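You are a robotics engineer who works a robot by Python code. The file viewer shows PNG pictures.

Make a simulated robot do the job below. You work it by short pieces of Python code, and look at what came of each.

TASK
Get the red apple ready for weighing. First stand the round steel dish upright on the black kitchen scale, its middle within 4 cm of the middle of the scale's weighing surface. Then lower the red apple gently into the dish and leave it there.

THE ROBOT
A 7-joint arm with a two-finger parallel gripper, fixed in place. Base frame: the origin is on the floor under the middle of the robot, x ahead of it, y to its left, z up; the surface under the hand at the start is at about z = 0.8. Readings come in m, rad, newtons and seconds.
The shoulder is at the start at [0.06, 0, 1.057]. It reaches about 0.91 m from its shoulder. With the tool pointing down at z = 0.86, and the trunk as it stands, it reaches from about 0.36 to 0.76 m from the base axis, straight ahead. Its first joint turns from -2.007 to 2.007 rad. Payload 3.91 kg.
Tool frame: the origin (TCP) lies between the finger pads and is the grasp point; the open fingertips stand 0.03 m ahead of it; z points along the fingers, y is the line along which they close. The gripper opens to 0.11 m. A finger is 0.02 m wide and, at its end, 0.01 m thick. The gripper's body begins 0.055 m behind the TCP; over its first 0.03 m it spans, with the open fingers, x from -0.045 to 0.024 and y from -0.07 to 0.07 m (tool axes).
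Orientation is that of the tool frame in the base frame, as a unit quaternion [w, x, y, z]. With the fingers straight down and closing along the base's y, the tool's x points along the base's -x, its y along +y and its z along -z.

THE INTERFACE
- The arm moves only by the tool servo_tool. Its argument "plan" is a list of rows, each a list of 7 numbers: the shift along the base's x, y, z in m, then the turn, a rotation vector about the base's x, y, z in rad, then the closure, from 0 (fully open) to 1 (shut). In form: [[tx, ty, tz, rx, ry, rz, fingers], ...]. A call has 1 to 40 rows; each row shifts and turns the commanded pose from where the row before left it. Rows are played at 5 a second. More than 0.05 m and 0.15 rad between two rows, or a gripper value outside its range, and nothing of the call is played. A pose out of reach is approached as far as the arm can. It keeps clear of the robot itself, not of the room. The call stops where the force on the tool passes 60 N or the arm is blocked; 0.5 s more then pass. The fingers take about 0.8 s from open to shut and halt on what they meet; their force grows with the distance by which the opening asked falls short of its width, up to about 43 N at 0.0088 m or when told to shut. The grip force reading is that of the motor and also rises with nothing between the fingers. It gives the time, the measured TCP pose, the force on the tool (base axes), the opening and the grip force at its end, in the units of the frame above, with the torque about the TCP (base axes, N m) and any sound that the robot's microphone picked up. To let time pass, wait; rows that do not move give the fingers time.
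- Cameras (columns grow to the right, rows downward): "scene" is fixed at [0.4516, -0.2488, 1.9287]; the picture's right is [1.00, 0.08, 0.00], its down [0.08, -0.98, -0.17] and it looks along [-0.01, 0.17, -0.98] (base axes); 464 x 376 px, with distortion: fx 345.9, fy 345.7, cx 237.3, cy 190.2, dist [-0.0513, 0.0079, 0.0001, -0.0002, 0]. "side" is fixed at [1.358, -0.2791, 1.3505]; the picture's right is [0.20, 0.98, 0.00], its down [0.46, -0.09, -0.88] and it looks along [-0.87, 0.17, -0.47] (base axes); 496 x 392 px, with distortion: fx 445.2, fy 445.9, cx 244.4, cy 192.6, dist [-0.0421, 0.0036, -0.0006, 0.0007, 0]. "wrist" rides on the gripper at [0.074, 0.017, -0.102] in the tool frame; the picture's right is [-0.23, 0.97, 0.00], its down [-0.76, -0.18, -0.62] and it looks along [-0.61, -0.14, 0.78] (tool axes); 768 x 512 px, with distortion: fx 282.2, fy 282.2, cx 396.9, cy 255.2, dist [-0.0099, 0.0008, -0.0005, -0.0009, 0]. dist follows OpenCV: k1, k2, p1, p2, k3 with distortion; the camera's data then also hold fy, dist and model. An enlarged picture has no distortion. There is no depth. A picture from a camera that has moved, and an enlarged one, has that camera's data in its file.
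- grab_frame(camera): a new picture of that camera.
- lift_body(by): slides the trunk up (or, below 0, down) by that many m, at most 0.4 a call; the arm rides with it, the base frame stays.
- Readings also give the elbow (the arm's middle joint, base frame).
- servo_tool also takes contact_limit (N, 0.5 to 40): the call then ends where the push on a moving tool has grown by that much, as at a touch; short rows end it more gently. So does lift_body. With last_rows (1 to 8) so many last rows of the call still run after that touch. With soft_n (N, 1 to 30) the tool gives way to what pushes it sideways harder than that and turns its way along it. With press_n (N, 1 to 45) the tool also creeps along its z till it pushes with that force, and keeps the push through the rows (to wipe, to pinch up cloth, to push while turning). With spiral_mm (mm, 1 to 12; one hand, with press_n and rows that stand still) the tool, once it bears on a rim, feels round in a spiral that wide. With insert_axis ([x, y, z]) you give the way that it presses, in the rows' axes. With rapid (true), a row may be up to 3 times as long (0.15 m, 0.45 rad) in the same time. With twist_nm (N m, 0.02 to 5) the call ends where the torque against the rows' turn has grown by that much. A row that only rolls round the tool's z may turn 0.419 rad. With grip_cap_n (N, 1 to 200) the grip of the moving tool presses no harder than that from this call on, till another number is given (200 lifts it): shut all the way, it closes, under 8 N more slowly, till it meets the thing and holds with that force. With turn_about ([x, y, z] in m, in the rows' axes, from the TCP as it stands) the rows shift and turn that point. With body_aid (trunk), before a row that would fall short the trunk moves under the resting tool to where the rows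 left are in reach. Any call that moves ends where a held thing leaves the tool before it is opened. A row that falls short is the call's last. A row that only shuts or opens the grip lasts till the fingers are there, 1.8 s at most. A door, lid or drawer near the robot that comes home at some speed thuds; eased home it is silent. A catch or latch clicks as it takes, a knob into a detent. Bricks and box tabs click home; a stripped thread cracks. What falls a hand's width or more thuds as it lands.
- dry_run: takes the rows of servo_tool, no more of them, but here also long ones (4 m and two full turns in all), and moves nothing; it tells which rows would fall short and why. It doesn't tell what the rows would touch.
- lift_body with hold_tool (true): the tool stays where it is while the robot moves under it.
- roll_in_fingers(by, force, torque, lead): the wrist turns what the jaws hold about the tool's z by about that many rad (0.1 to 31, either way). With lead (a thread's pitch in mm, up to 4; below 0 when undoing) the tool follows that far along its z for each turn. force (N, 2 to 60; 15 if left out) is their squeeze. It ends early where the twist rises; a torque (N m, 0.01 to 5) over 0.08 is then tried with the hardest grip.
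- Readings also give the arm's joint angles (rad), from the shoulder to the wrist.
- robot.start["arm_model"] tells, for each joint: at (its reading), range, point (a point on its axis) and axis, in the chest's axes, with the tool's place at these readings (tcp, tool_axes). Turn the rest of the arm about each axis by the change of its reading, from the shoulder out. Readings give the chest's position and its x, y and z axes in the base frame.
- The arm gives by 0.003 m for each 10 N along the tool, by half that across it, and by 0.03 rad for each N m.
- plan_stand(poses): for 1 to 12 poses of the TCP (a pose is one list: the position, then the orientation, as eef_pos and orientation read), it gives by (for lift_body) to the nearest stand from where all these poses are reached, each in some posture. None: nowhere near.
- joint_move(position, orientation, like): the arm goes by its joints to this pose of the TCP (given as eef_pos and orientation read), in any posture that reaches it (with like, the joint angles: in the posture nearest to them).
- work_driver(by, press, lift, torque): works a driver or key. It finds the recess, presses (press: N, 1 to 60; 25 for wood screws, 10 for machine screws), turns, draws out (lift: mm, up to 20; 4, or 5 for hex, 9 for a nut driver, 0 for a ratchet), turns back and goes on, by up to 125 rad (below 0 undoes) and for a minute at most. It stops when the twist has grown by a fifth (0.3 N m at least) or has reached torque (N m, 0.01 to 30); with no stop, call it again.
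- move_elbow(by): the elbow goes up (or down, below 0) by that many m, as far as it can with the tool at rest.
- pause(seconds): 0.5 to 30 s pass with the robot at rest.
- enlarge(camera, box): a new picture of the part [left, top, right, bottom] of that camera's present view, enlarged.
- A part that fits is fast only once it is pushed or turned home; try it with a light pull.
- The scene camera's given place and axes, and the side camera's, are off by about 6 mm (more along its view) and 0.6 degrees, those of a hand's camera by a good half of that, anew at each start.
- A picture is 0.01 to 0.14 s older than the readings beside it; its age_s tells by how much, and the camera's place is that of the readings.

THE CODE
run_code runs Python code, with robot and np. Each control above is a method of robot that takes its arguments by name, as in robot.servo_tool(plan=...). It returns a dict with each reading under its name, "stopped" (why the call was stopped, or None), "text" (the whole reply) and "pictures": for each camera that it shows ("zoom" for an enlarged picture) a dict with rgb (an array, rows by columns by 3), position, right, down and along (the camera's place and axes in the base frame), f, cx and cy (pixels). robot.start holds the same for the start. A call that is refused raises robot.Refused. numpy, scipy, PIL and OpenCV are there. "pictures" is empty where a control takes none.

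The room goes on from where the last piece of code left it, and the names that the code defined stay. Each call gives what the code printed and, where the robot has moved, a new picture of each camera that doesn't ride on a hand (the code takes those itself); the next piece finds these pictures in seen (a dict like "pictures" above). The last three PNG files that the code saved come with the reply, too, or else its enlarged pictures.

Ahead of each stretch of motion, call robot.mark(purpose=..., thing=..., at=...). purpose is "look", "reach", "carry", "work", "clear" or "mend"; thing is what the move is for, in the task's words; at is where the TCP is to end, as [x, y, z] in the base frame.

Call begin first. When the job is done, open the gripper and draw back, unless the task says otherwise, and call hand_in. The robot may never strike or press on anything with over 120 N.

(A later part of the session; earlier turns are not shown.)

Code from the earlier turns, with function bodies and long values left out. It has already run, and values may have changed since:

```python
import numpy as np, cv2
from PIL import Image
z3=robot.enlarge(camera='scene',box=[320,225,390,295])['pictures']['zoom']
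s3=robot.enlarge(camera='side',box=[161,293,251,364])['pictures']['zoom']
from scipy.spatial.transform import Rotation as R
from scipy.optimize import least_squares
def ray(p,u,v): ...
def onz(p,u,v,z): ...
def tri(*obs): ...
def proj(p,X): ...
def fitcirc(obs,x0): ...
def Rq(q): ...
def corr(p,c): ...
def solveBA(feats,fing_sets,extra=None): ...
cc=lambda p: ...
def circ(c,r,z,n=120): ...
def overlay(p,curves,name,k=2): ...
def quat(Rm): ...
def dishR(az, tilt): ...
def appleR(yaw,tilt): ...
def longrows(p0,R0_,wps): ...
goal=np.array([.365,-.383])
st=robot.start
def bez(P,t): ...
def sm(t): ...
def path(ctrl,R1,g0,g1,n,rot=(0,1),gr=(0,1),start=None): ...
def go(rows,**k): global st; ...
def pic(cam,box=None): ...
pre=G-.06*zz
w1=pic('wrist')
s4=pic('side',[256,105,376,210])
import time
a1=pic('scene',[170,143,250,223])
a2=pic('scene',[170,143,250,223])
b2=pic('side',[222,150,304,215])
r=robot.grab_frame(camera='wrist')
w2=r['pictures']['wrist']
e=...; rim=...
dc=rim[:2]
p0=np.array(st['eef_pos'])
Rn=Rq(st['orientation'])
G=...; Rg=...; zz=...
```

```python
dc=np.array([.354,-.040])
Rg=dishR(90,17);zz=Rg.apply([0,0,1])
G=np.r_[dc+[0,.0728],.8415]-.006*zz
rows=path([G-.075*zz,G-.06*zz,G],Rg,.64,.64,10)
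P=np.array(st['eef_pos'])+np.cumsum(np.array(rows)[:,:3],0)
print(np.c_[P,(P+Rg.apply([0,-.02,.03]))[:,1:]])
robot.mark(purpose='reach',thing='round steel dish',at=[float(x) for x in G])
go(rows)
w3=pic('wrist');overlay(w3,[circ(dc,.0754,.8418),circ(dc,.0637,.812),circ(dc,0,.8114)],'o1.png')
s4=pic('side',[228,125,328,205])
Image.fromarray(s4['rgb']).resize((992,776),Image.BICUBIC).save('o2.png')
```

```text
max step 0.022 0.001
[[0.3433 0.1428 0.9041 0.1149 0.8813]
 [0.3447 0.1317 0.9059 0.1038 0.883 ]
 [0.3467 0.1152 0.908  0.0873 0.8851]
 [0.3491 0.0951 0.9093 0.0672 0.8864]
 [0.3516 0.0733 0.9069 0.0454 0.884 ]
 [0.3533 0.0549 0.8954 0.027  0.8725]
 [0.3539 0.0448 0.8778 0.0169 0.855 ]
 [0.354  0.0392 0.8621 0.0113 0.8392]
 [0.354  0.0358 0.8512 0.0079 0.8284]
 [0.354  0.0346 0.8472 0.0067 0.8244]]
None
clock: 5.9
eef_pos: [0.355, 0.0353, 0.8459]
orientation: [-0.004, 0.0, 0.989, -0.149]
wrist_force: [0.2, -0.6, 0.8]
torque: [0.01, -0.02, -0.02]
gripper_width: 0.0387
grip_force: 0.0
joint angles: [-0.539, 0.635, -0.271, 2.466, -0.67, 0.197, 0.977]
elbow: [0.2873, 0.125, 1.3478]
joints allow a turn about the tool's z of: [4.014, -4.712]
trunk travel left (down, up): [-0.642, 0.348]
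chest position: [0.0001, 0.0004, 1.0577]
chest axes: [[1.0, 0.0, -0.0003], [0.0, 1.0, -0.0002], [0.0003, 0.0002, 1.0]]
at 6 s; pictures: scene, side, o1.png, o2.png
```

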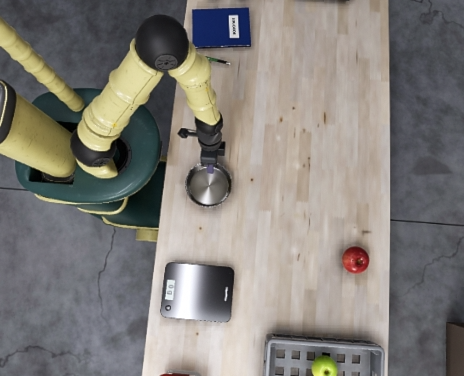

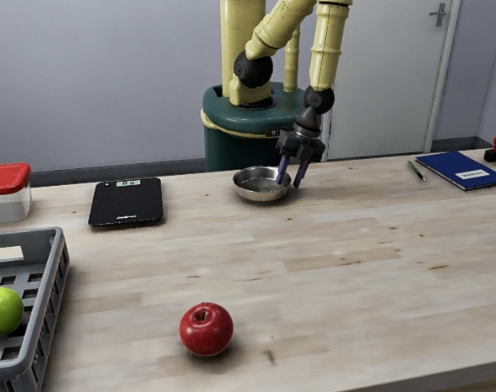

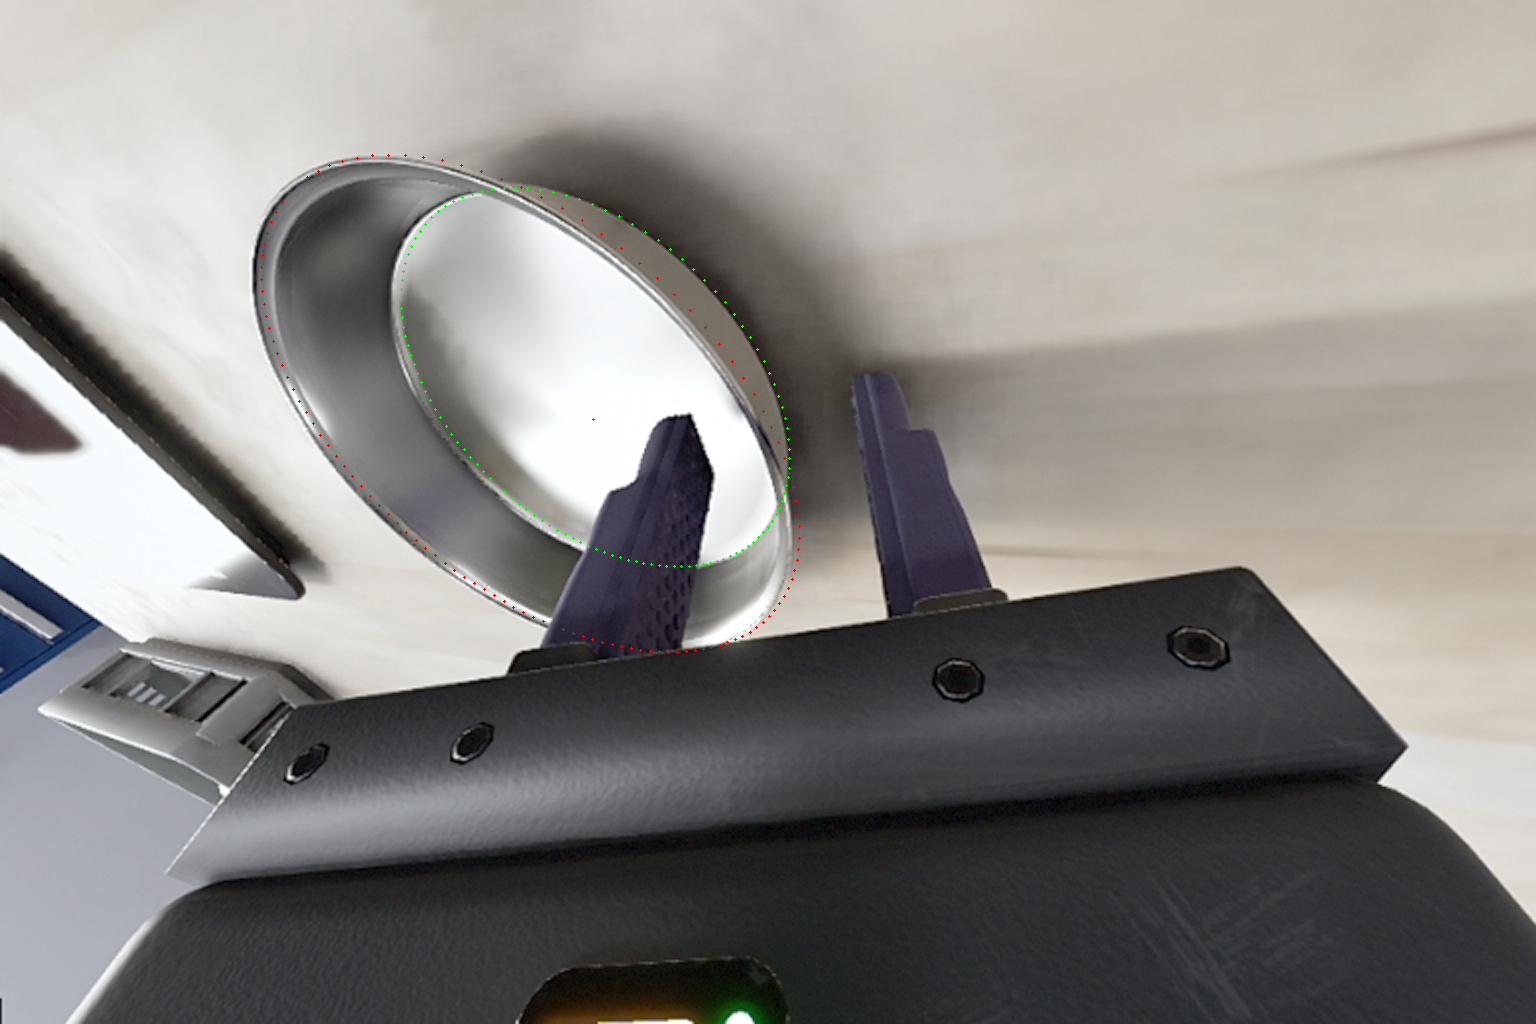

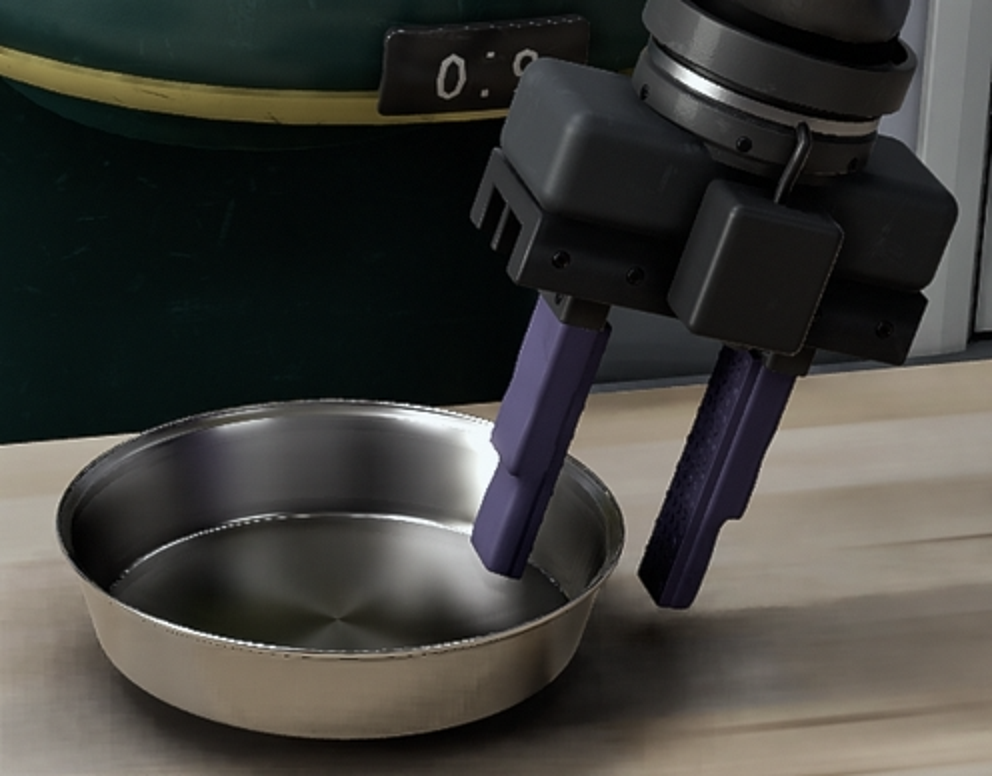

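```python
go([[0,-.001,0,0,0,0,.8],[0,0,0,0,0,0,1]],grip_cap_n=35)
s5=pic('side',[228,125,328,205])
Image.fromarray(s5['rgb']).resize((992,776),Image.BICUBIC).save('o2.png')
```

```text
None
clock: 7.5
eef_pos: [0.3554, 0.0344, 0.8492]
orientation: [-0.003, 0.004, 0.988, -0.157]
wrist_force: [-0.7, -2.0, 4.5]
torque: [-0.74, -0.01, -0.15]
gripper_width: 0.0049
grip_force: 42.4
joint angles: [-0.552, 0.637, -0.281, 2.463, -0.667, 0.215, 0.984]
elbow: [0.288, 0.1279, 1.3469]
joints allow a turn about the tool's z of: [4.014, -4.712]
trunk travel left (down, up): [-0.642, 0.348]
chest position: [-0.0003, 0.0002, 1.0577]
chest axes: [[1.0, 0.0, 0.0001], [0.0, 1.0, 0.0], [-0.0001, 0.0, 1.0]]
at 7 s; pictures: scene, side, o2.png
```

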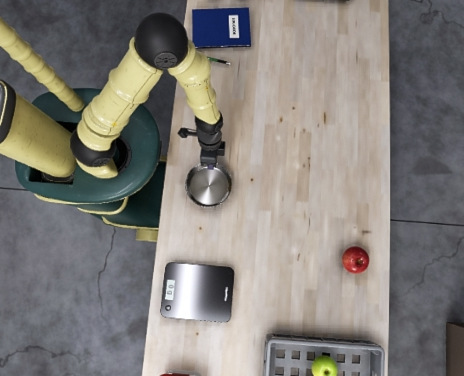

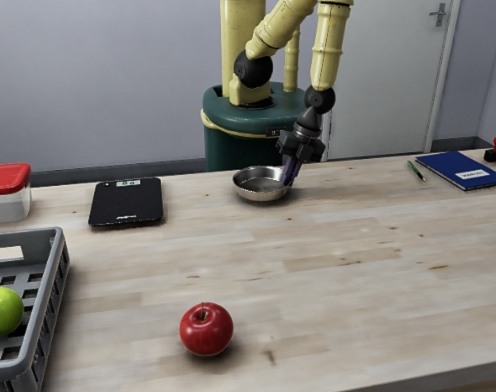

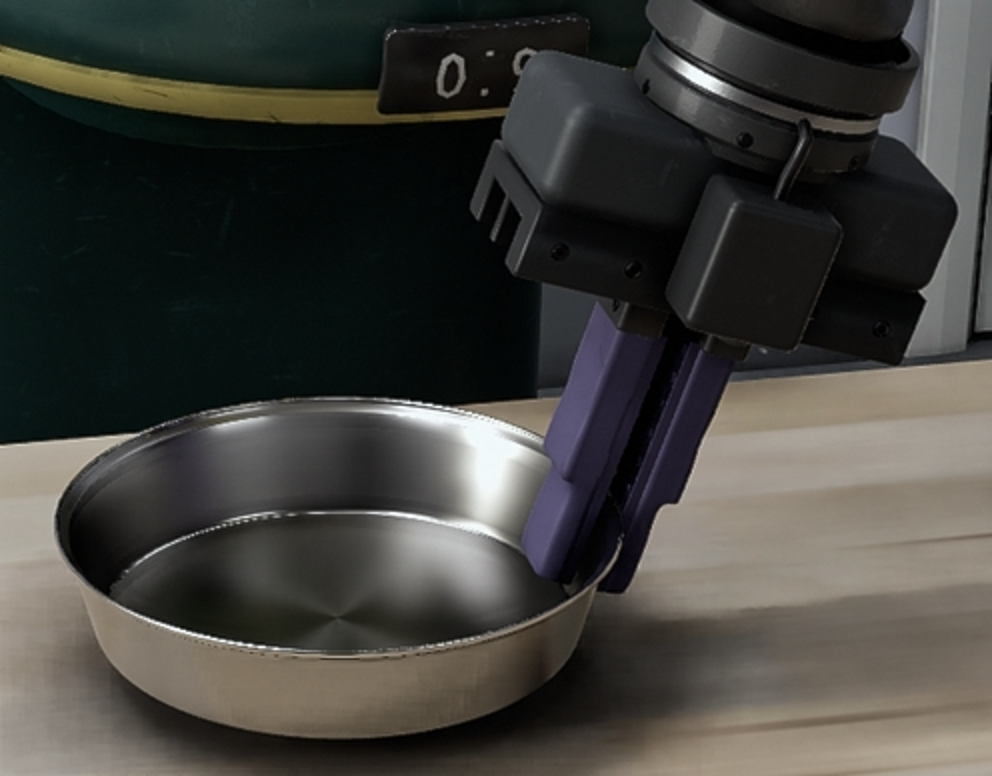

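```python
Rg=dishR(90,21)
P=np.r_[goal+[.001,.0745],.867]
p0=np.array(st['eef_pos'])
H=P+[0,0,.025]
rows=path([p0+[.005,0,.09],[.39,-.05,.935],H+[0,0,.05],H],Rg,1,1,18,rot=(0,.35))
print(p0+np.cumsum(np.array(rows)[:,:3],0))
d=robot.dry_run(plan=rows)['text'];print(d)
if d.startswith('every'):
    robot.mark(purpose='carry',thing='round steel dish',at=[float(x) for x in P])
    go(rows)
    a3=pic('scene',[148,243,248,343]);b3=pic('side',[75,140,190,235]);w4=pic('wrist')
    overlay(a3,[],'o1.png');overlay(b3,[],'o2.png');Image.fromarray(w4['rgb']).save('o3.png')
```

```text
max step 0.033 0.012
[[ 0.3556  0.0343  0.8527]
 [ 0.3564  0.0336  0.8628]
 [ 0.3583  0.0298  0.878 ]
 [ 0.3615  0.0191  0.8953]
 [ 0.3653 -0.0006  0.9097]
 [ 0.3686 -0.0267  0.9193]
 [ 0.371  -0.0565  0.9254]
 [ 0.3725 -0.0885  0.9288]
 [ 0.3732 -0.1215  0.9303]
 [ 0.3732 -0.1545  0.9304]
 [ 0.3726 -0.1866  0.9291]
 [ 0.3716 -0.217   0.9266]
 [ 0.3703 -0.2449  0.9229]
 [ 0.3689 -0.2691  0.918 ]
 [ 0.3676 -0.2888  0.9116]
 [ 0.3665 -0.3024  0.9037]
 [ 0.366  -0.308   0.8955]
 [ 0.366  -0.3085  0.892 ]]
every row is in reach
None
clock: 11.5
eef_pos: [0.3654, -0.3104, 0.8894]
orientation: [0.001, -0.004, 0.985, -0.171]
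wrist_force: [0.3, -0.8, -2.7]
torque: [0.23, 0.01, -0.02]
gripper_width: 0.0045
grip_force: 42.6
joint angles: [0.478, 0.592, -0.241, 2.206, -0.752, 0.192, 0.058]
elbow: [0.2746, -0.1206, 1.3598]
joints allow a turn about the tool's z of: [4.887, -3.491]
trunk travel left (down, up): [-0.642, 0.348]
chest position: [-0.0, 0.0001, 1.0577]
chest axes: [[1.0, 0.0, -0.0002], [0.0, 1.0, 0.0001], [0.0002, -0.0001, 1.0]]
at 12 s; pictures: scene, side, o1.png, o2.png, o3.png
```

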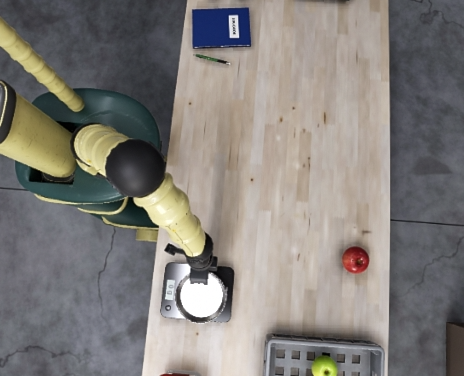

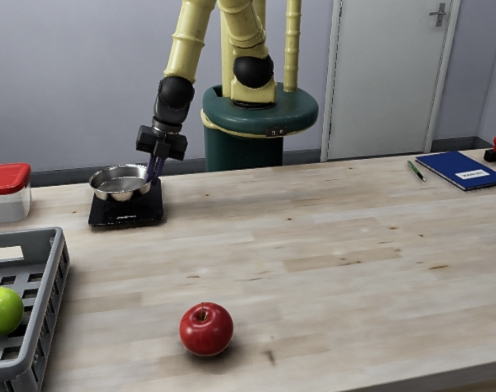

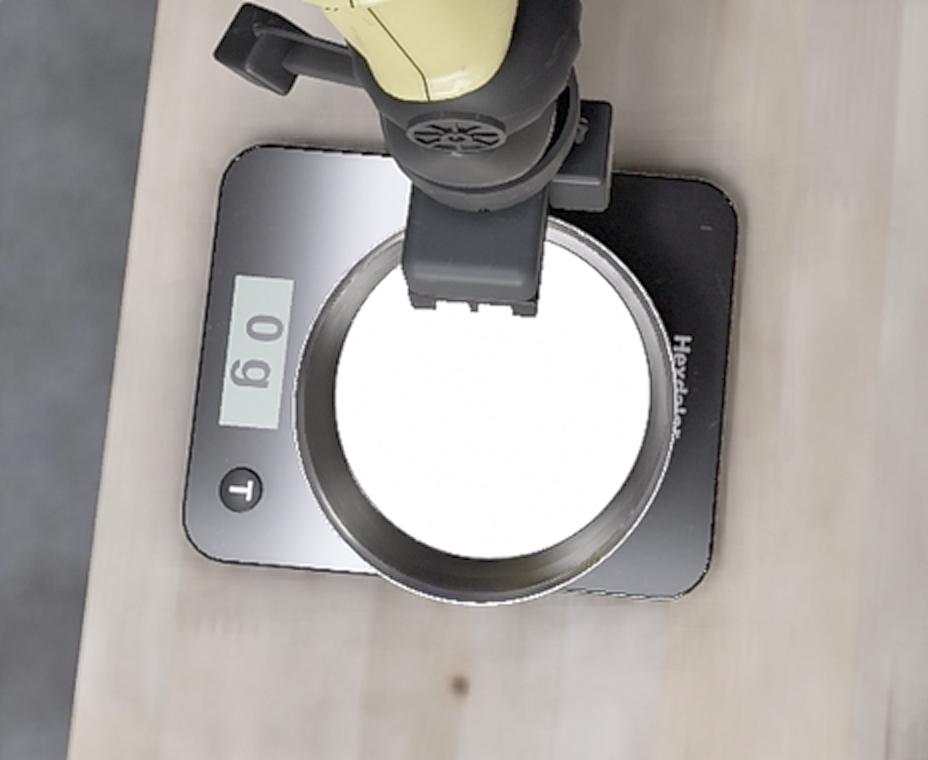

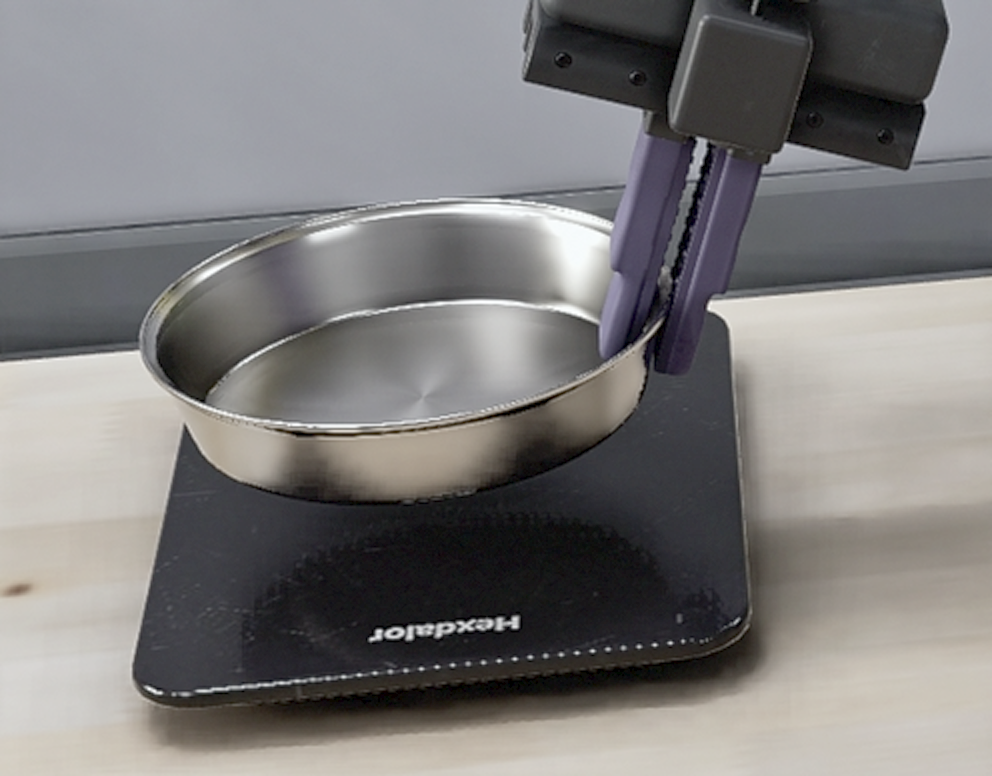

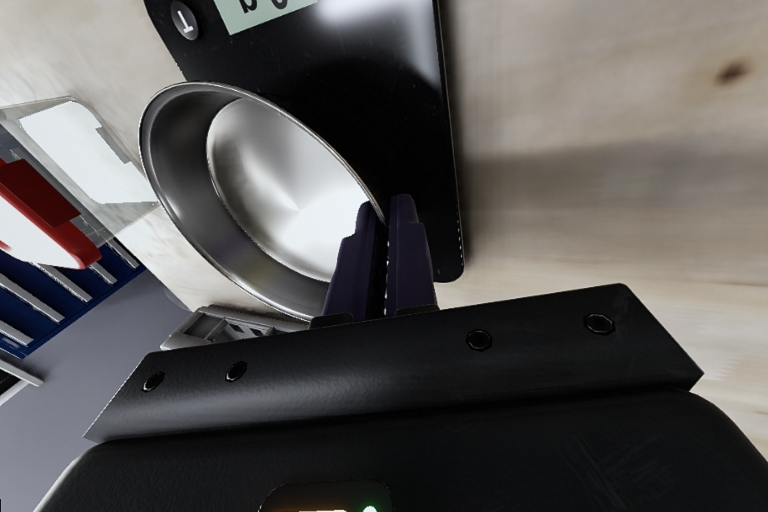

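```python
def fit3(obs,x0,r=.0753):
    t=np.linspace(0,2*np.pi,3000)
    def pts(x): return x[:3]+R.from_rotvec([x[3],x[4],0]).apply(np.c_[r*np.cos(t),r*np.sin(t),0*t])
    def res(x):
        n=R.from_rotvec([x[3],x[4],0]).apply([0,0,1]);out=[]
        for p,uv in obs:
            for u,v in uv:
                o,d=ray(cc(p),u,v);X=o+d*((x[:3]-o)@n)/(d@n);out.append(np.linalg.norm(X-x[:3])-r)
        return out
    s=least_squares(res,np.r_[x0,0,0]);print(s.x[:3],np.degrees(s.x[3:]),np.abs(s.fun).max());return s.x,pts(s.x)[::25]
x,cv=fit3([(a3,[(146,201),(339,205),(240,302.5),(300,121.5),(180,131)]),(b3,[(69.5,168),(170,216.5),(235,99),(150,110),(280,195),(100,204)])],[.365,-.385,.88])
x,cv=fit3([(a3,[(146,201),(339,205),(240,302.5),(300,121.5),(180,131)]),(b3,[(69.5,168),(170,216.5),(235,99),(150,110),(280,195),(100,204)]),(w4,[(138.5,135),(192,81),(300,120),(200,253),(290,315)])],[.365,-.385,.88])
print(tri((cc(b3),211,199),(cc(w4),299,210)))
overlay(b3,[cv],'o1.png');overlay(w4,[cv],'o2.png')
```

```text
[ 0.3672 -0.3879  0.8838] [0.0304 0.6008] 0.0012001378694441317
[ 0.3676 -0.3882  0.8843] [-1.086  0.208] 0.002949032941360577
(array([ 0.3666, -0.3883,  0.8544]), [0.0009, 0.0009])
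at 12 s; pictures: o1.png, o2.png
```

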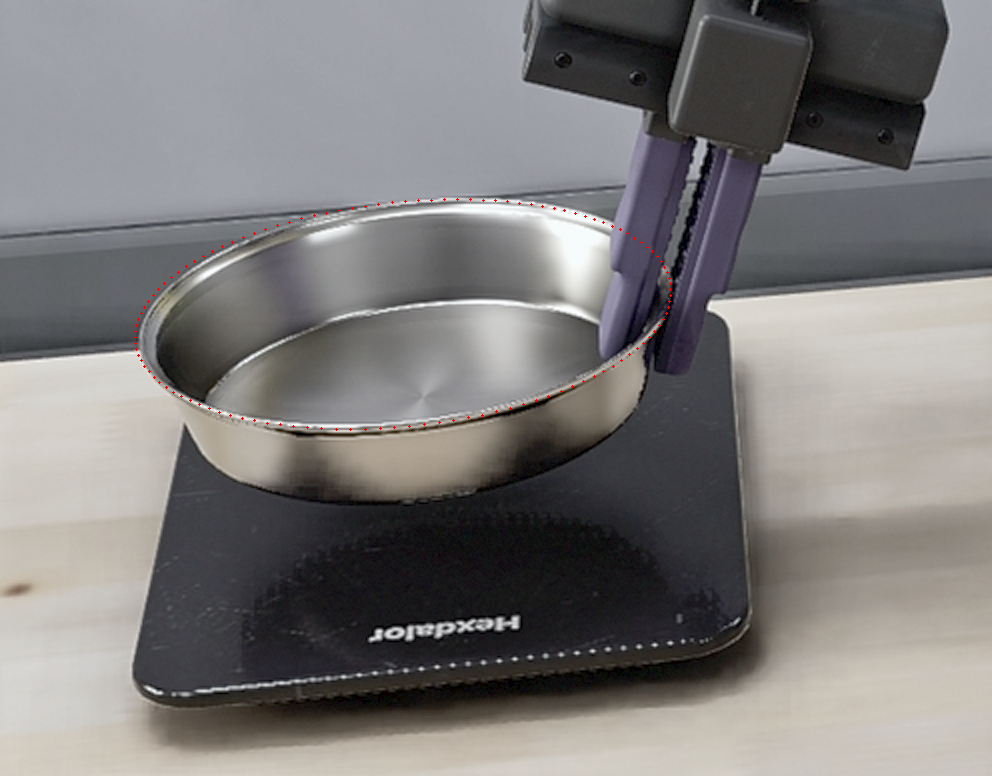

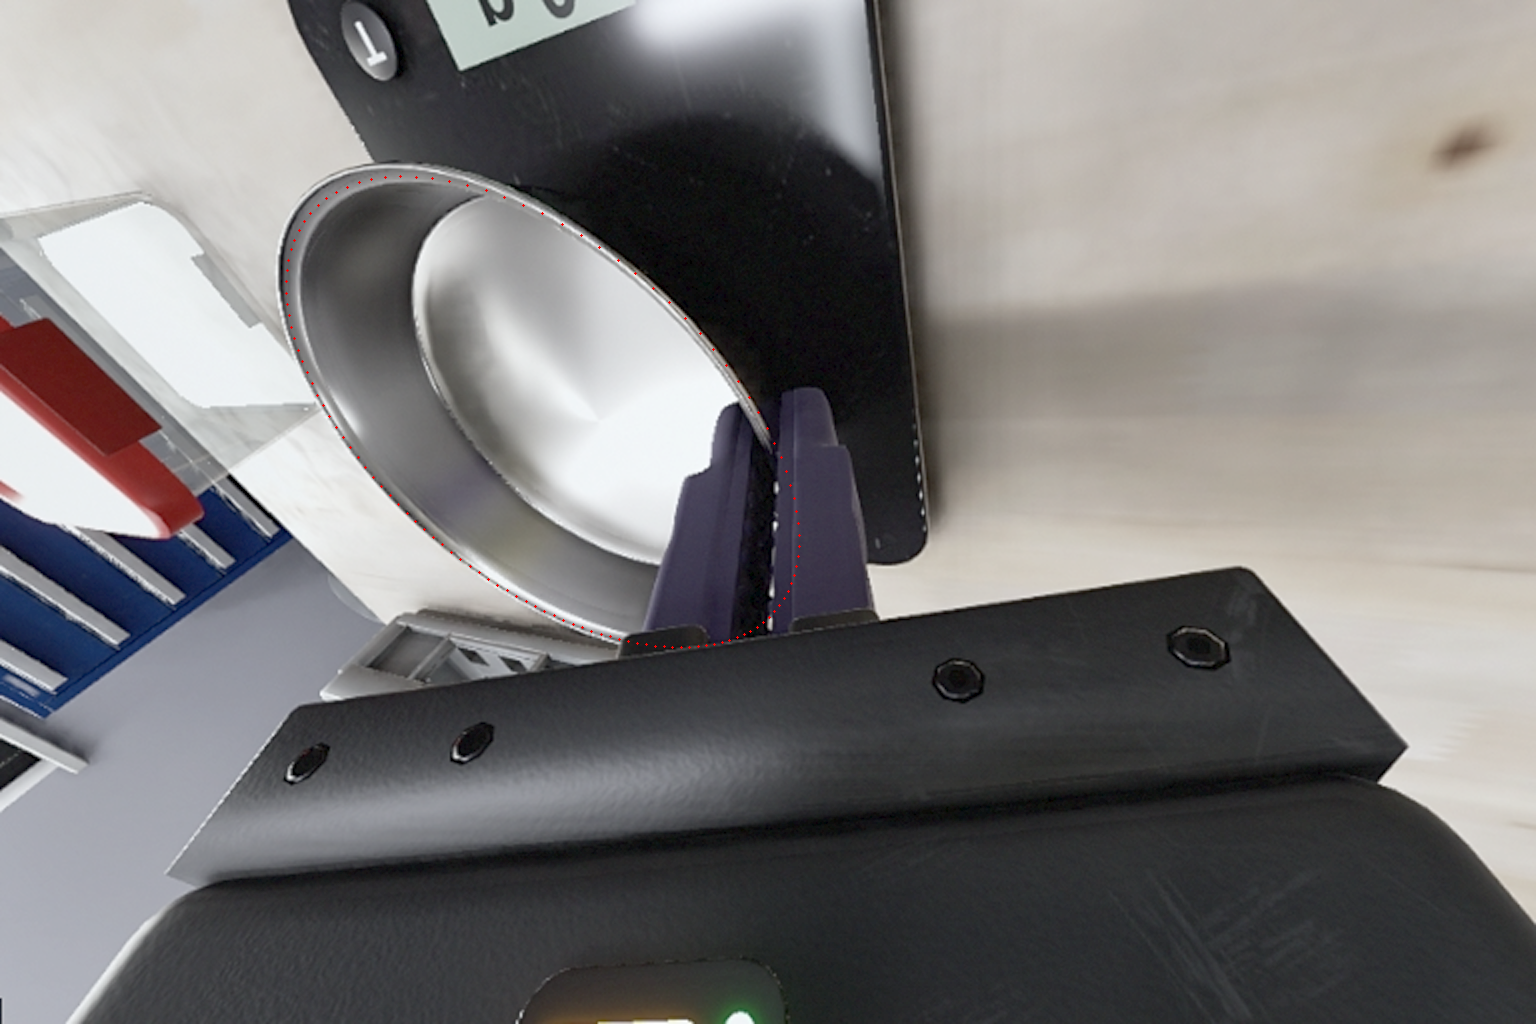

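```python
robot.mark(purpose='carry',thing='round steel dish',at=[.363,-.306,.865])
rows=[[-.0006,.001,-.0045,0,0,0,1]]*4+[[0,0,-.002,0,0,0,1]]*6
go(rows,contact_limit=3)
a3=pic('scene',[148,243,248,343]);b3=pic('side',[75,140,190,235])
overlay(a3,[],'o1.png');overlay(b3,[],'o2.png')
```

```text
stopped in row 10: the force on the tool changed by as much as was asked; the commanded pose now lies on the row's line, as far along as the tool got
clock: 13.9
eef_pos: [0.3637, -0.3037, 0.8646]
orientation: [0.001, -0.004, 0.985, -0.173]
wrist_force: [-0.1, 0.0, -2.4]
torque: [0.17, 0.05, -0.02]
gripper_width: 0.0045
grip_force: 42.6
joint angles: [0.384, 0.667, -0.347, 2.227, -0.77, 0.089, 0.115]
elbow: [0.3031, -0.1125, 1.3408]
joints allow a turn about the tool's z of: [4.887, -3.665]
trunk travel left (down, up): [-0.642, 0.348]
chest position: [0.0001, 0.0002, 1.0577]
chest axes: [[1.0, 0.0, -0.0003], [0.0, 1.0, 0.0], [0.0003, 0.0, 1.0]]
stopped in row 10: the force on the tool changed by as much as was asked; the commanded pose now lies on the row's line, as far along as the tool got
at 14 s; pictures: scene, side, o1.png, o2.png
```

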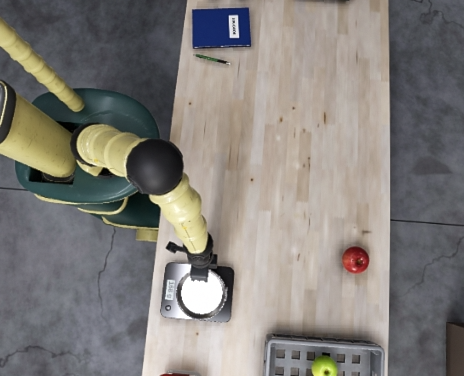

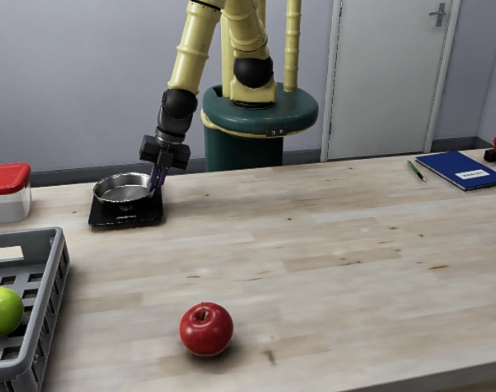

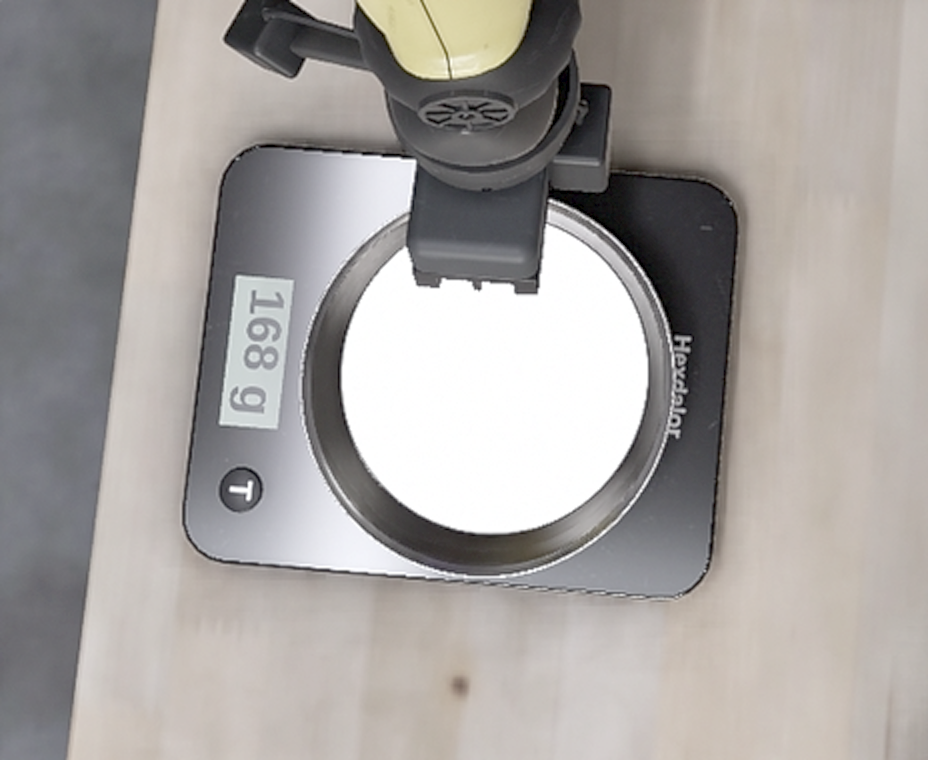

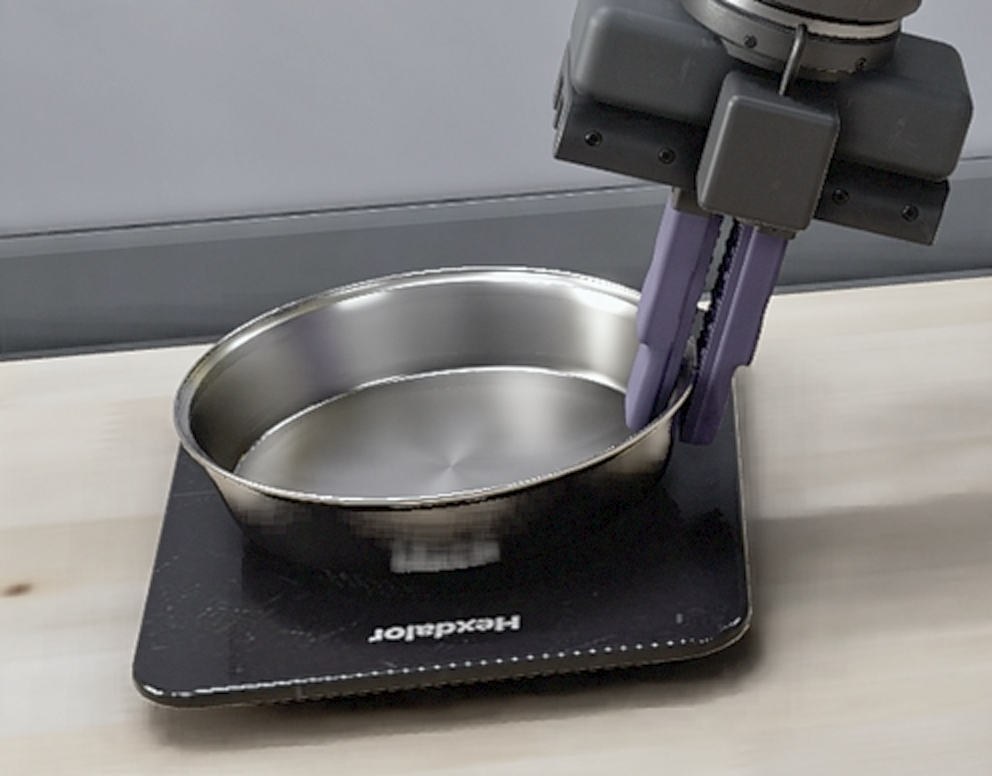

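```python
p0=np.array(st['eef_pos']);zz=Rg.apply([0,0,1])
up=-.05*zz
robot.mark(purpose='clear',thing='round steel dish',at=[float(x) for x in p0+up])
rows=[[0,0,-.0005,0,0,0,.9],[0,0,0,0,0,0,.7]]+[[float(x) for x in up*f]+[0,0,0,.7] for f in (.15,.35,.5)]
go(rows)
A0=np.array([.8373,-.244,.836])
Ra=appleR(-17.4,40);za=Ra.apply([0,0,1]);A=A0-.008*za
pre=A-.09*za
rows=path([np.array(st['eef_pos'])+[.03,.02,.06],pre-.09*za,pre],Ra,.7,0,16,rot=(.05,.9),gr=(.2,.7))
d=robot.dry_run(plan=rows)['text'];print(d)
if st['stopped'] is None and d.startswith('every'):
    robot.mark(purpose='reach',thing='red apple',at=[float(x) for x in A])
    go(rows)
    time.sleep(.5)
    w5=pic('wrist');a4=pic('scene',[148,243,248,343]);b5=pic('side',[161,293,251,364])
    overlay(w5,[A0[None]],'o1.png');overlay(a4,[],'o2.png',1);overlay(b5,[A0[None]],'o3.png',1)
```

```text
None
clock: 15.8
eef_pos: [0.3644, -0.2869, 0.9113]
orientation: [0.001, -0.004, 0.985, -0.172]
wrist_force: [0.4, 0.2, -0.6]
torque: [0.02, 0.0, 0.01]
gripper_width: 0.0327
grip_force: 0.0
joint angles: [0.426, 0.517, -0.244, 2.251, -0.731, 0.236, 0.065]
elbow: [0.2606, -0.0999, 1.3758]
joints allow a turn about the tool's z of: [4.887, -3.491]
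trunk travel left (down, up): [-0.642, 0.348]
chest position: [0.0001, -0.0, 1.0577]
chest axes: [[1.0, 0.0, -0.0003], [0.0, 1.0, 0.0002], [0.0003, -0.0002, 1.0]]
max step 0.0411 0.087
every row is in reach
None
clock: 19.4
eef_pos: [0.7753, -0.226, 0.91]
orientation: [0.336, 0.143, 0.929, -0.052]
wrist_force: [0.8, 0.0, -0.6]
torque: [0.0, -0.03, 0.0]
gripper_width: 0.1082
grip_force: 0.1
joint angles: [0.349, 1.018, 0.086, 1.216, -0.265, 0.22, 0.211]
elbow: [0.3908, -0.1175, 1.2307]
joints allow a turn about the tool's z of: [3.84, -3.84]
trunk travel left (down, up): [-0.642, 0.348]
chest position: [0.0001, 0.0003, 1.0577]
chest axes: [[1.0, 0.0, -0.0003], [0.0, 1.0, -0.0001], [0.0003, 0.0001, 1.0]]
at 19 s; pictures: scene, side, o1.png, o2.png, o3.png
```

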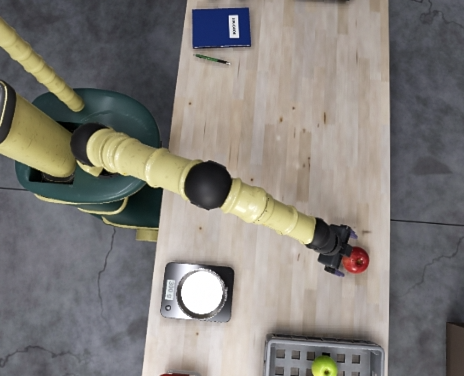

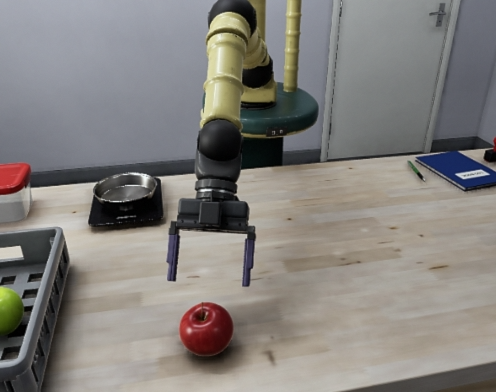

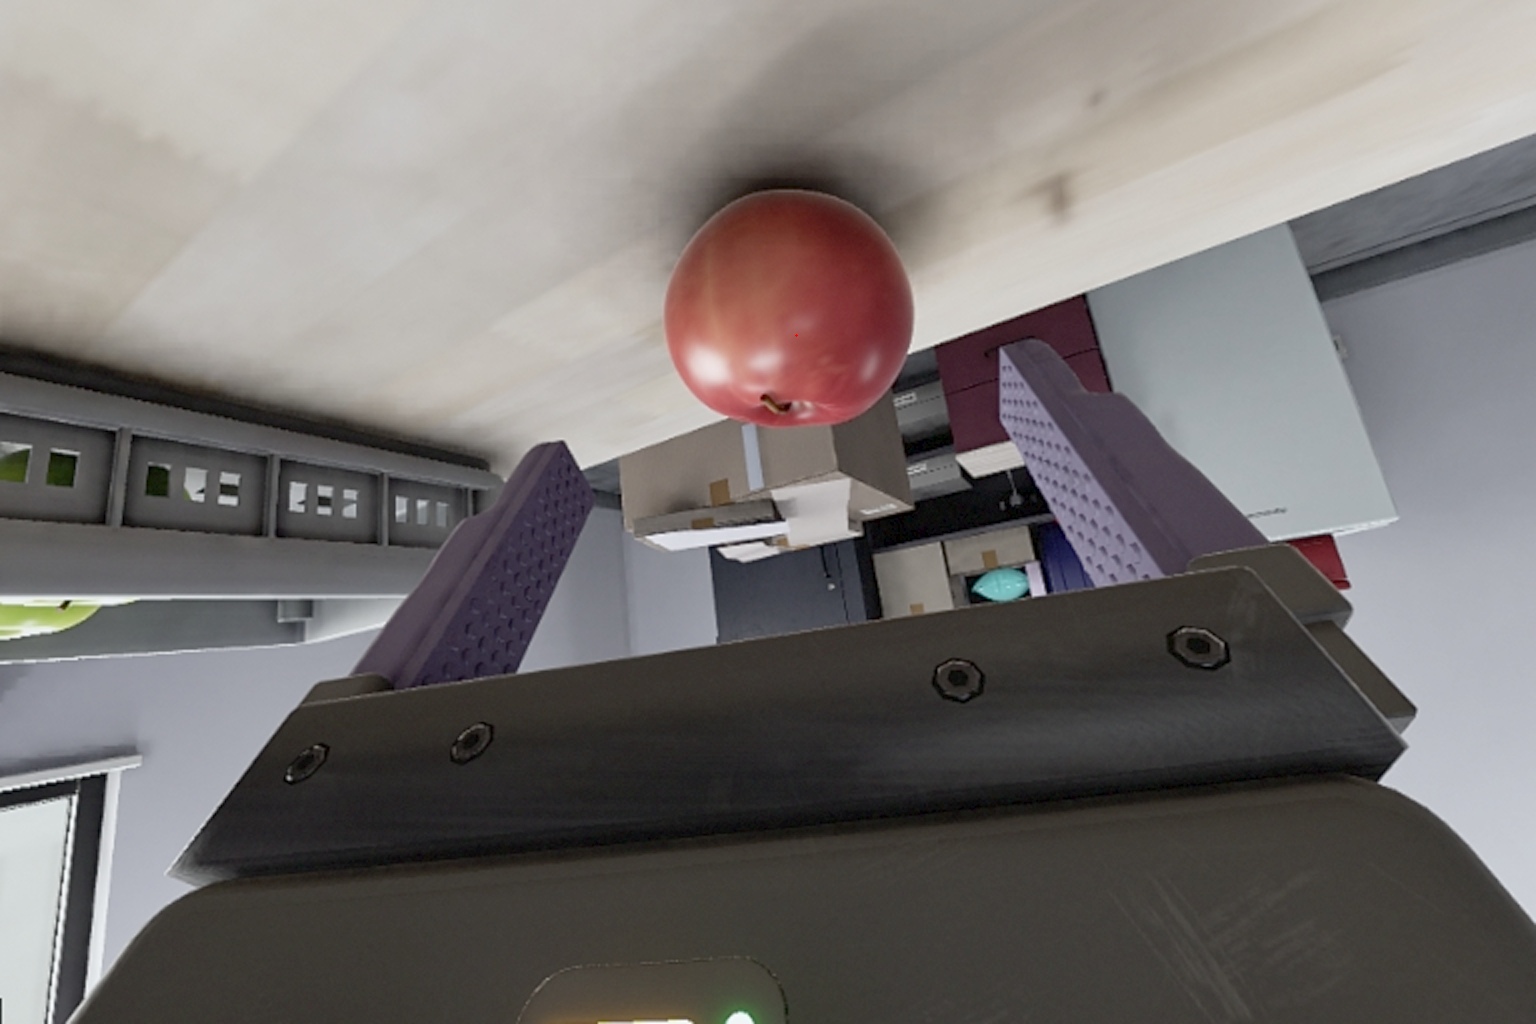

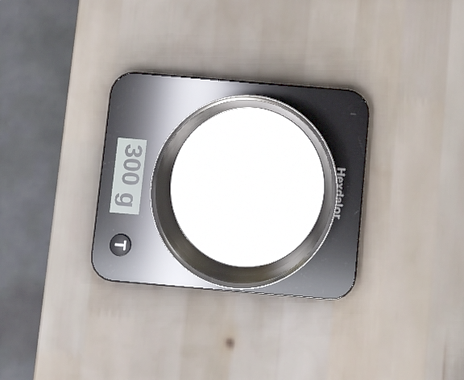

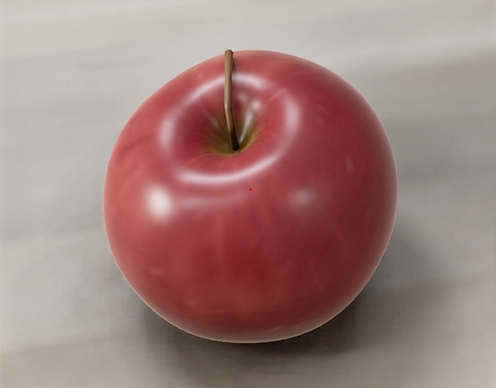

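```python
k5=pic('wrist',[300,85,510,225])
c5=pic('scene',[305,215,395,295])
print('stem',tri((cc(z3),215,190),(cc(s3),228,52),(cc(w5),381.5,198.5)))
print('centre',tri((cc(z3),233,188),(cc(s3),251,196),(cc(w5),394.5,158)))
print('centre w/ scene',tri((cc(z3),233,188),(cc(w5),394.5,158)))
o,d1=ray(cc(w5),395,94.5);o,d2=ray(cc(w5),395,213);d=(d1+d2);d/=np.linalg.norm(d);print(o,d1,d2,d,o+d*(.8373-o[0])/d[0])
print('knot',tri((cc(z3),226,13),(cc(w5),548,49)),onz(cc(z3),226,13,.8),onz(cc(w5),548,49,.8))
overlay(k5,[np.array([[.8373,-.244,.8333]]),np.array([[.8147,-.2464,.8683]])],'o1.png',1);overlay(c5,[np.array(st['eef_pos'])+Rq(st['orientation']).apply([[sx*.01,sy*.055,.03] for sx in(-1,1) for sy in(-1,1)])],'o2.png')
b6=pic('side',[140,215,300,365]);overlay(b6,[np.array(st['eef_pos'])+Rq(st['orientation']).apply([[sx*.01,sy*.055,.03] for sx in(-1,1) for sy in(-1,1)])],'o3.png')
```

```text
stem (array([ 0.8141, -0.2468,  0.8673]), [0.0013, 0.0006, 0.0015])
centre (array([ 0.8362, -0.2441,  0.8308]), [0.0018, 0.0011, 0.0017])
centre w/ scene (array([ 0.8388, -0.2449,  0.8275]), [0.001, 0.001])
[ 0.6688 -0.1733  0.9388] [ 0.6988 -0.2641 -0.6648] [ 0.8485 -0.3931 -0.3542] [ 0.7871 -0.3343 -0.5183] [ 0.8373 -0.2448  0.8278]
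knot (array([ 0.8437, -0.1378,  0.7953]), [0.0004, 0.0004]) [ 0.8422 -0.1387  0.8   ] [ 0.838  -0.1385  0.8   ]
at 19 s; pictures: o1.png, o2.png, o3.png
```

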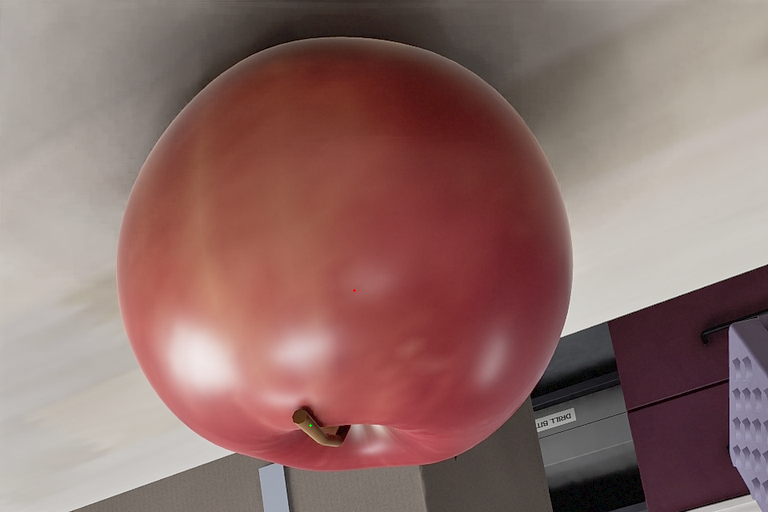

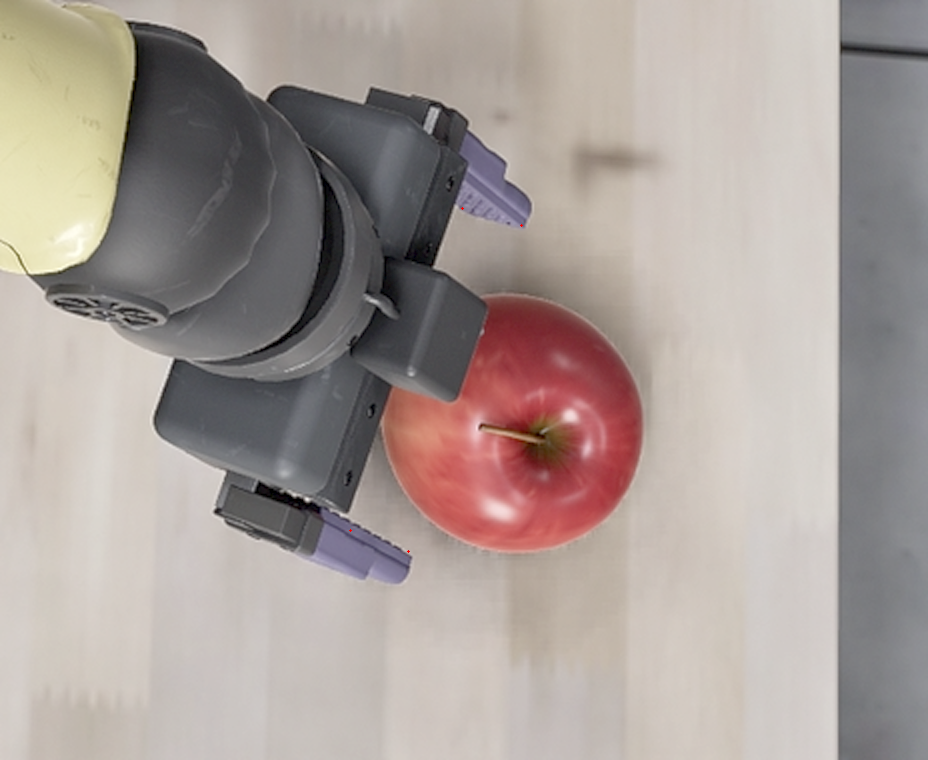

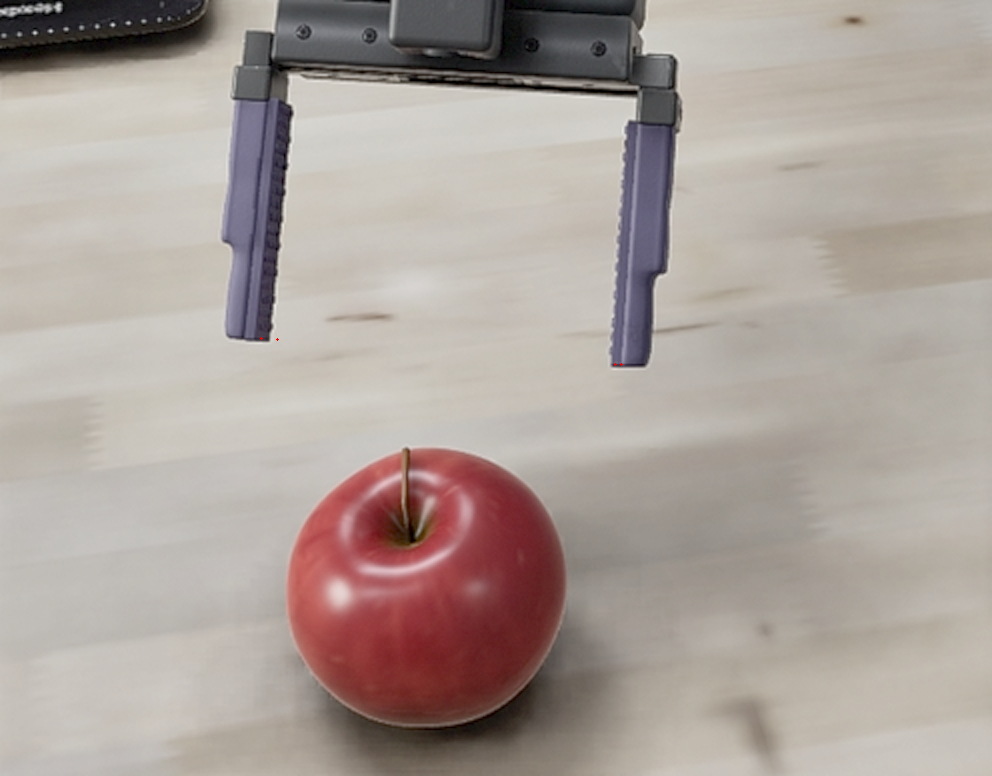

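```python
A0=np.array([.837,-.2443,.8315]);A=A0-.012*za
rows=path([A],Ra,0,0,7)
d=robot.dry_run(plan=rows)['text'];print(d,A)
if d.startswith('every'):
    robot.mark(purpose='reach',thing='red apple',at=[float(x) for x in A])
    go(rows)
    w6=pic('wrist');c6=pic('scene',[305,215,395,295]);b6=pic('side',[140,255,280,375])
    overlay(w6,[],'o1.png',1);overlay(c6,[],'o2.png',1);overlay(b6,[],'o3.png',2)
```

```text
max step 0.0191 0.001
every row is in reach [ 0.8296 -0.242   0.8407]
None
clock: 21.3
eef_pos: [0.8306, -0.242, 0.8423]
orientation: [0.34, 0.143, 0.928, -0.052]
wrist_force: [0.3, 0.3, -0.2]
torque: [0.01, 0.03, 0.01]
gripper_width: 0.1082
grip_force: 0.1
joint angles: [0.351, 1.318, 0.136, 0.77, -0.262, 0.363, 0.152]
elbow: [0.4234, -0.1275, 1.1186]
joints allow a turn about the tool's z of: [3.491, -3.491]
trunk travel left (down, up): [-0.642, 0.348]
chest position: [-0.0, 0.0002, 1.0577]
chest axes: [[1.0, 0.0, -0.0002], [0.0, 1.0, 0.0], [0.0002, 0.0, 1.0]]
at 21 s; pictures: scene, side, o1.png, o2.png, o3.png
```

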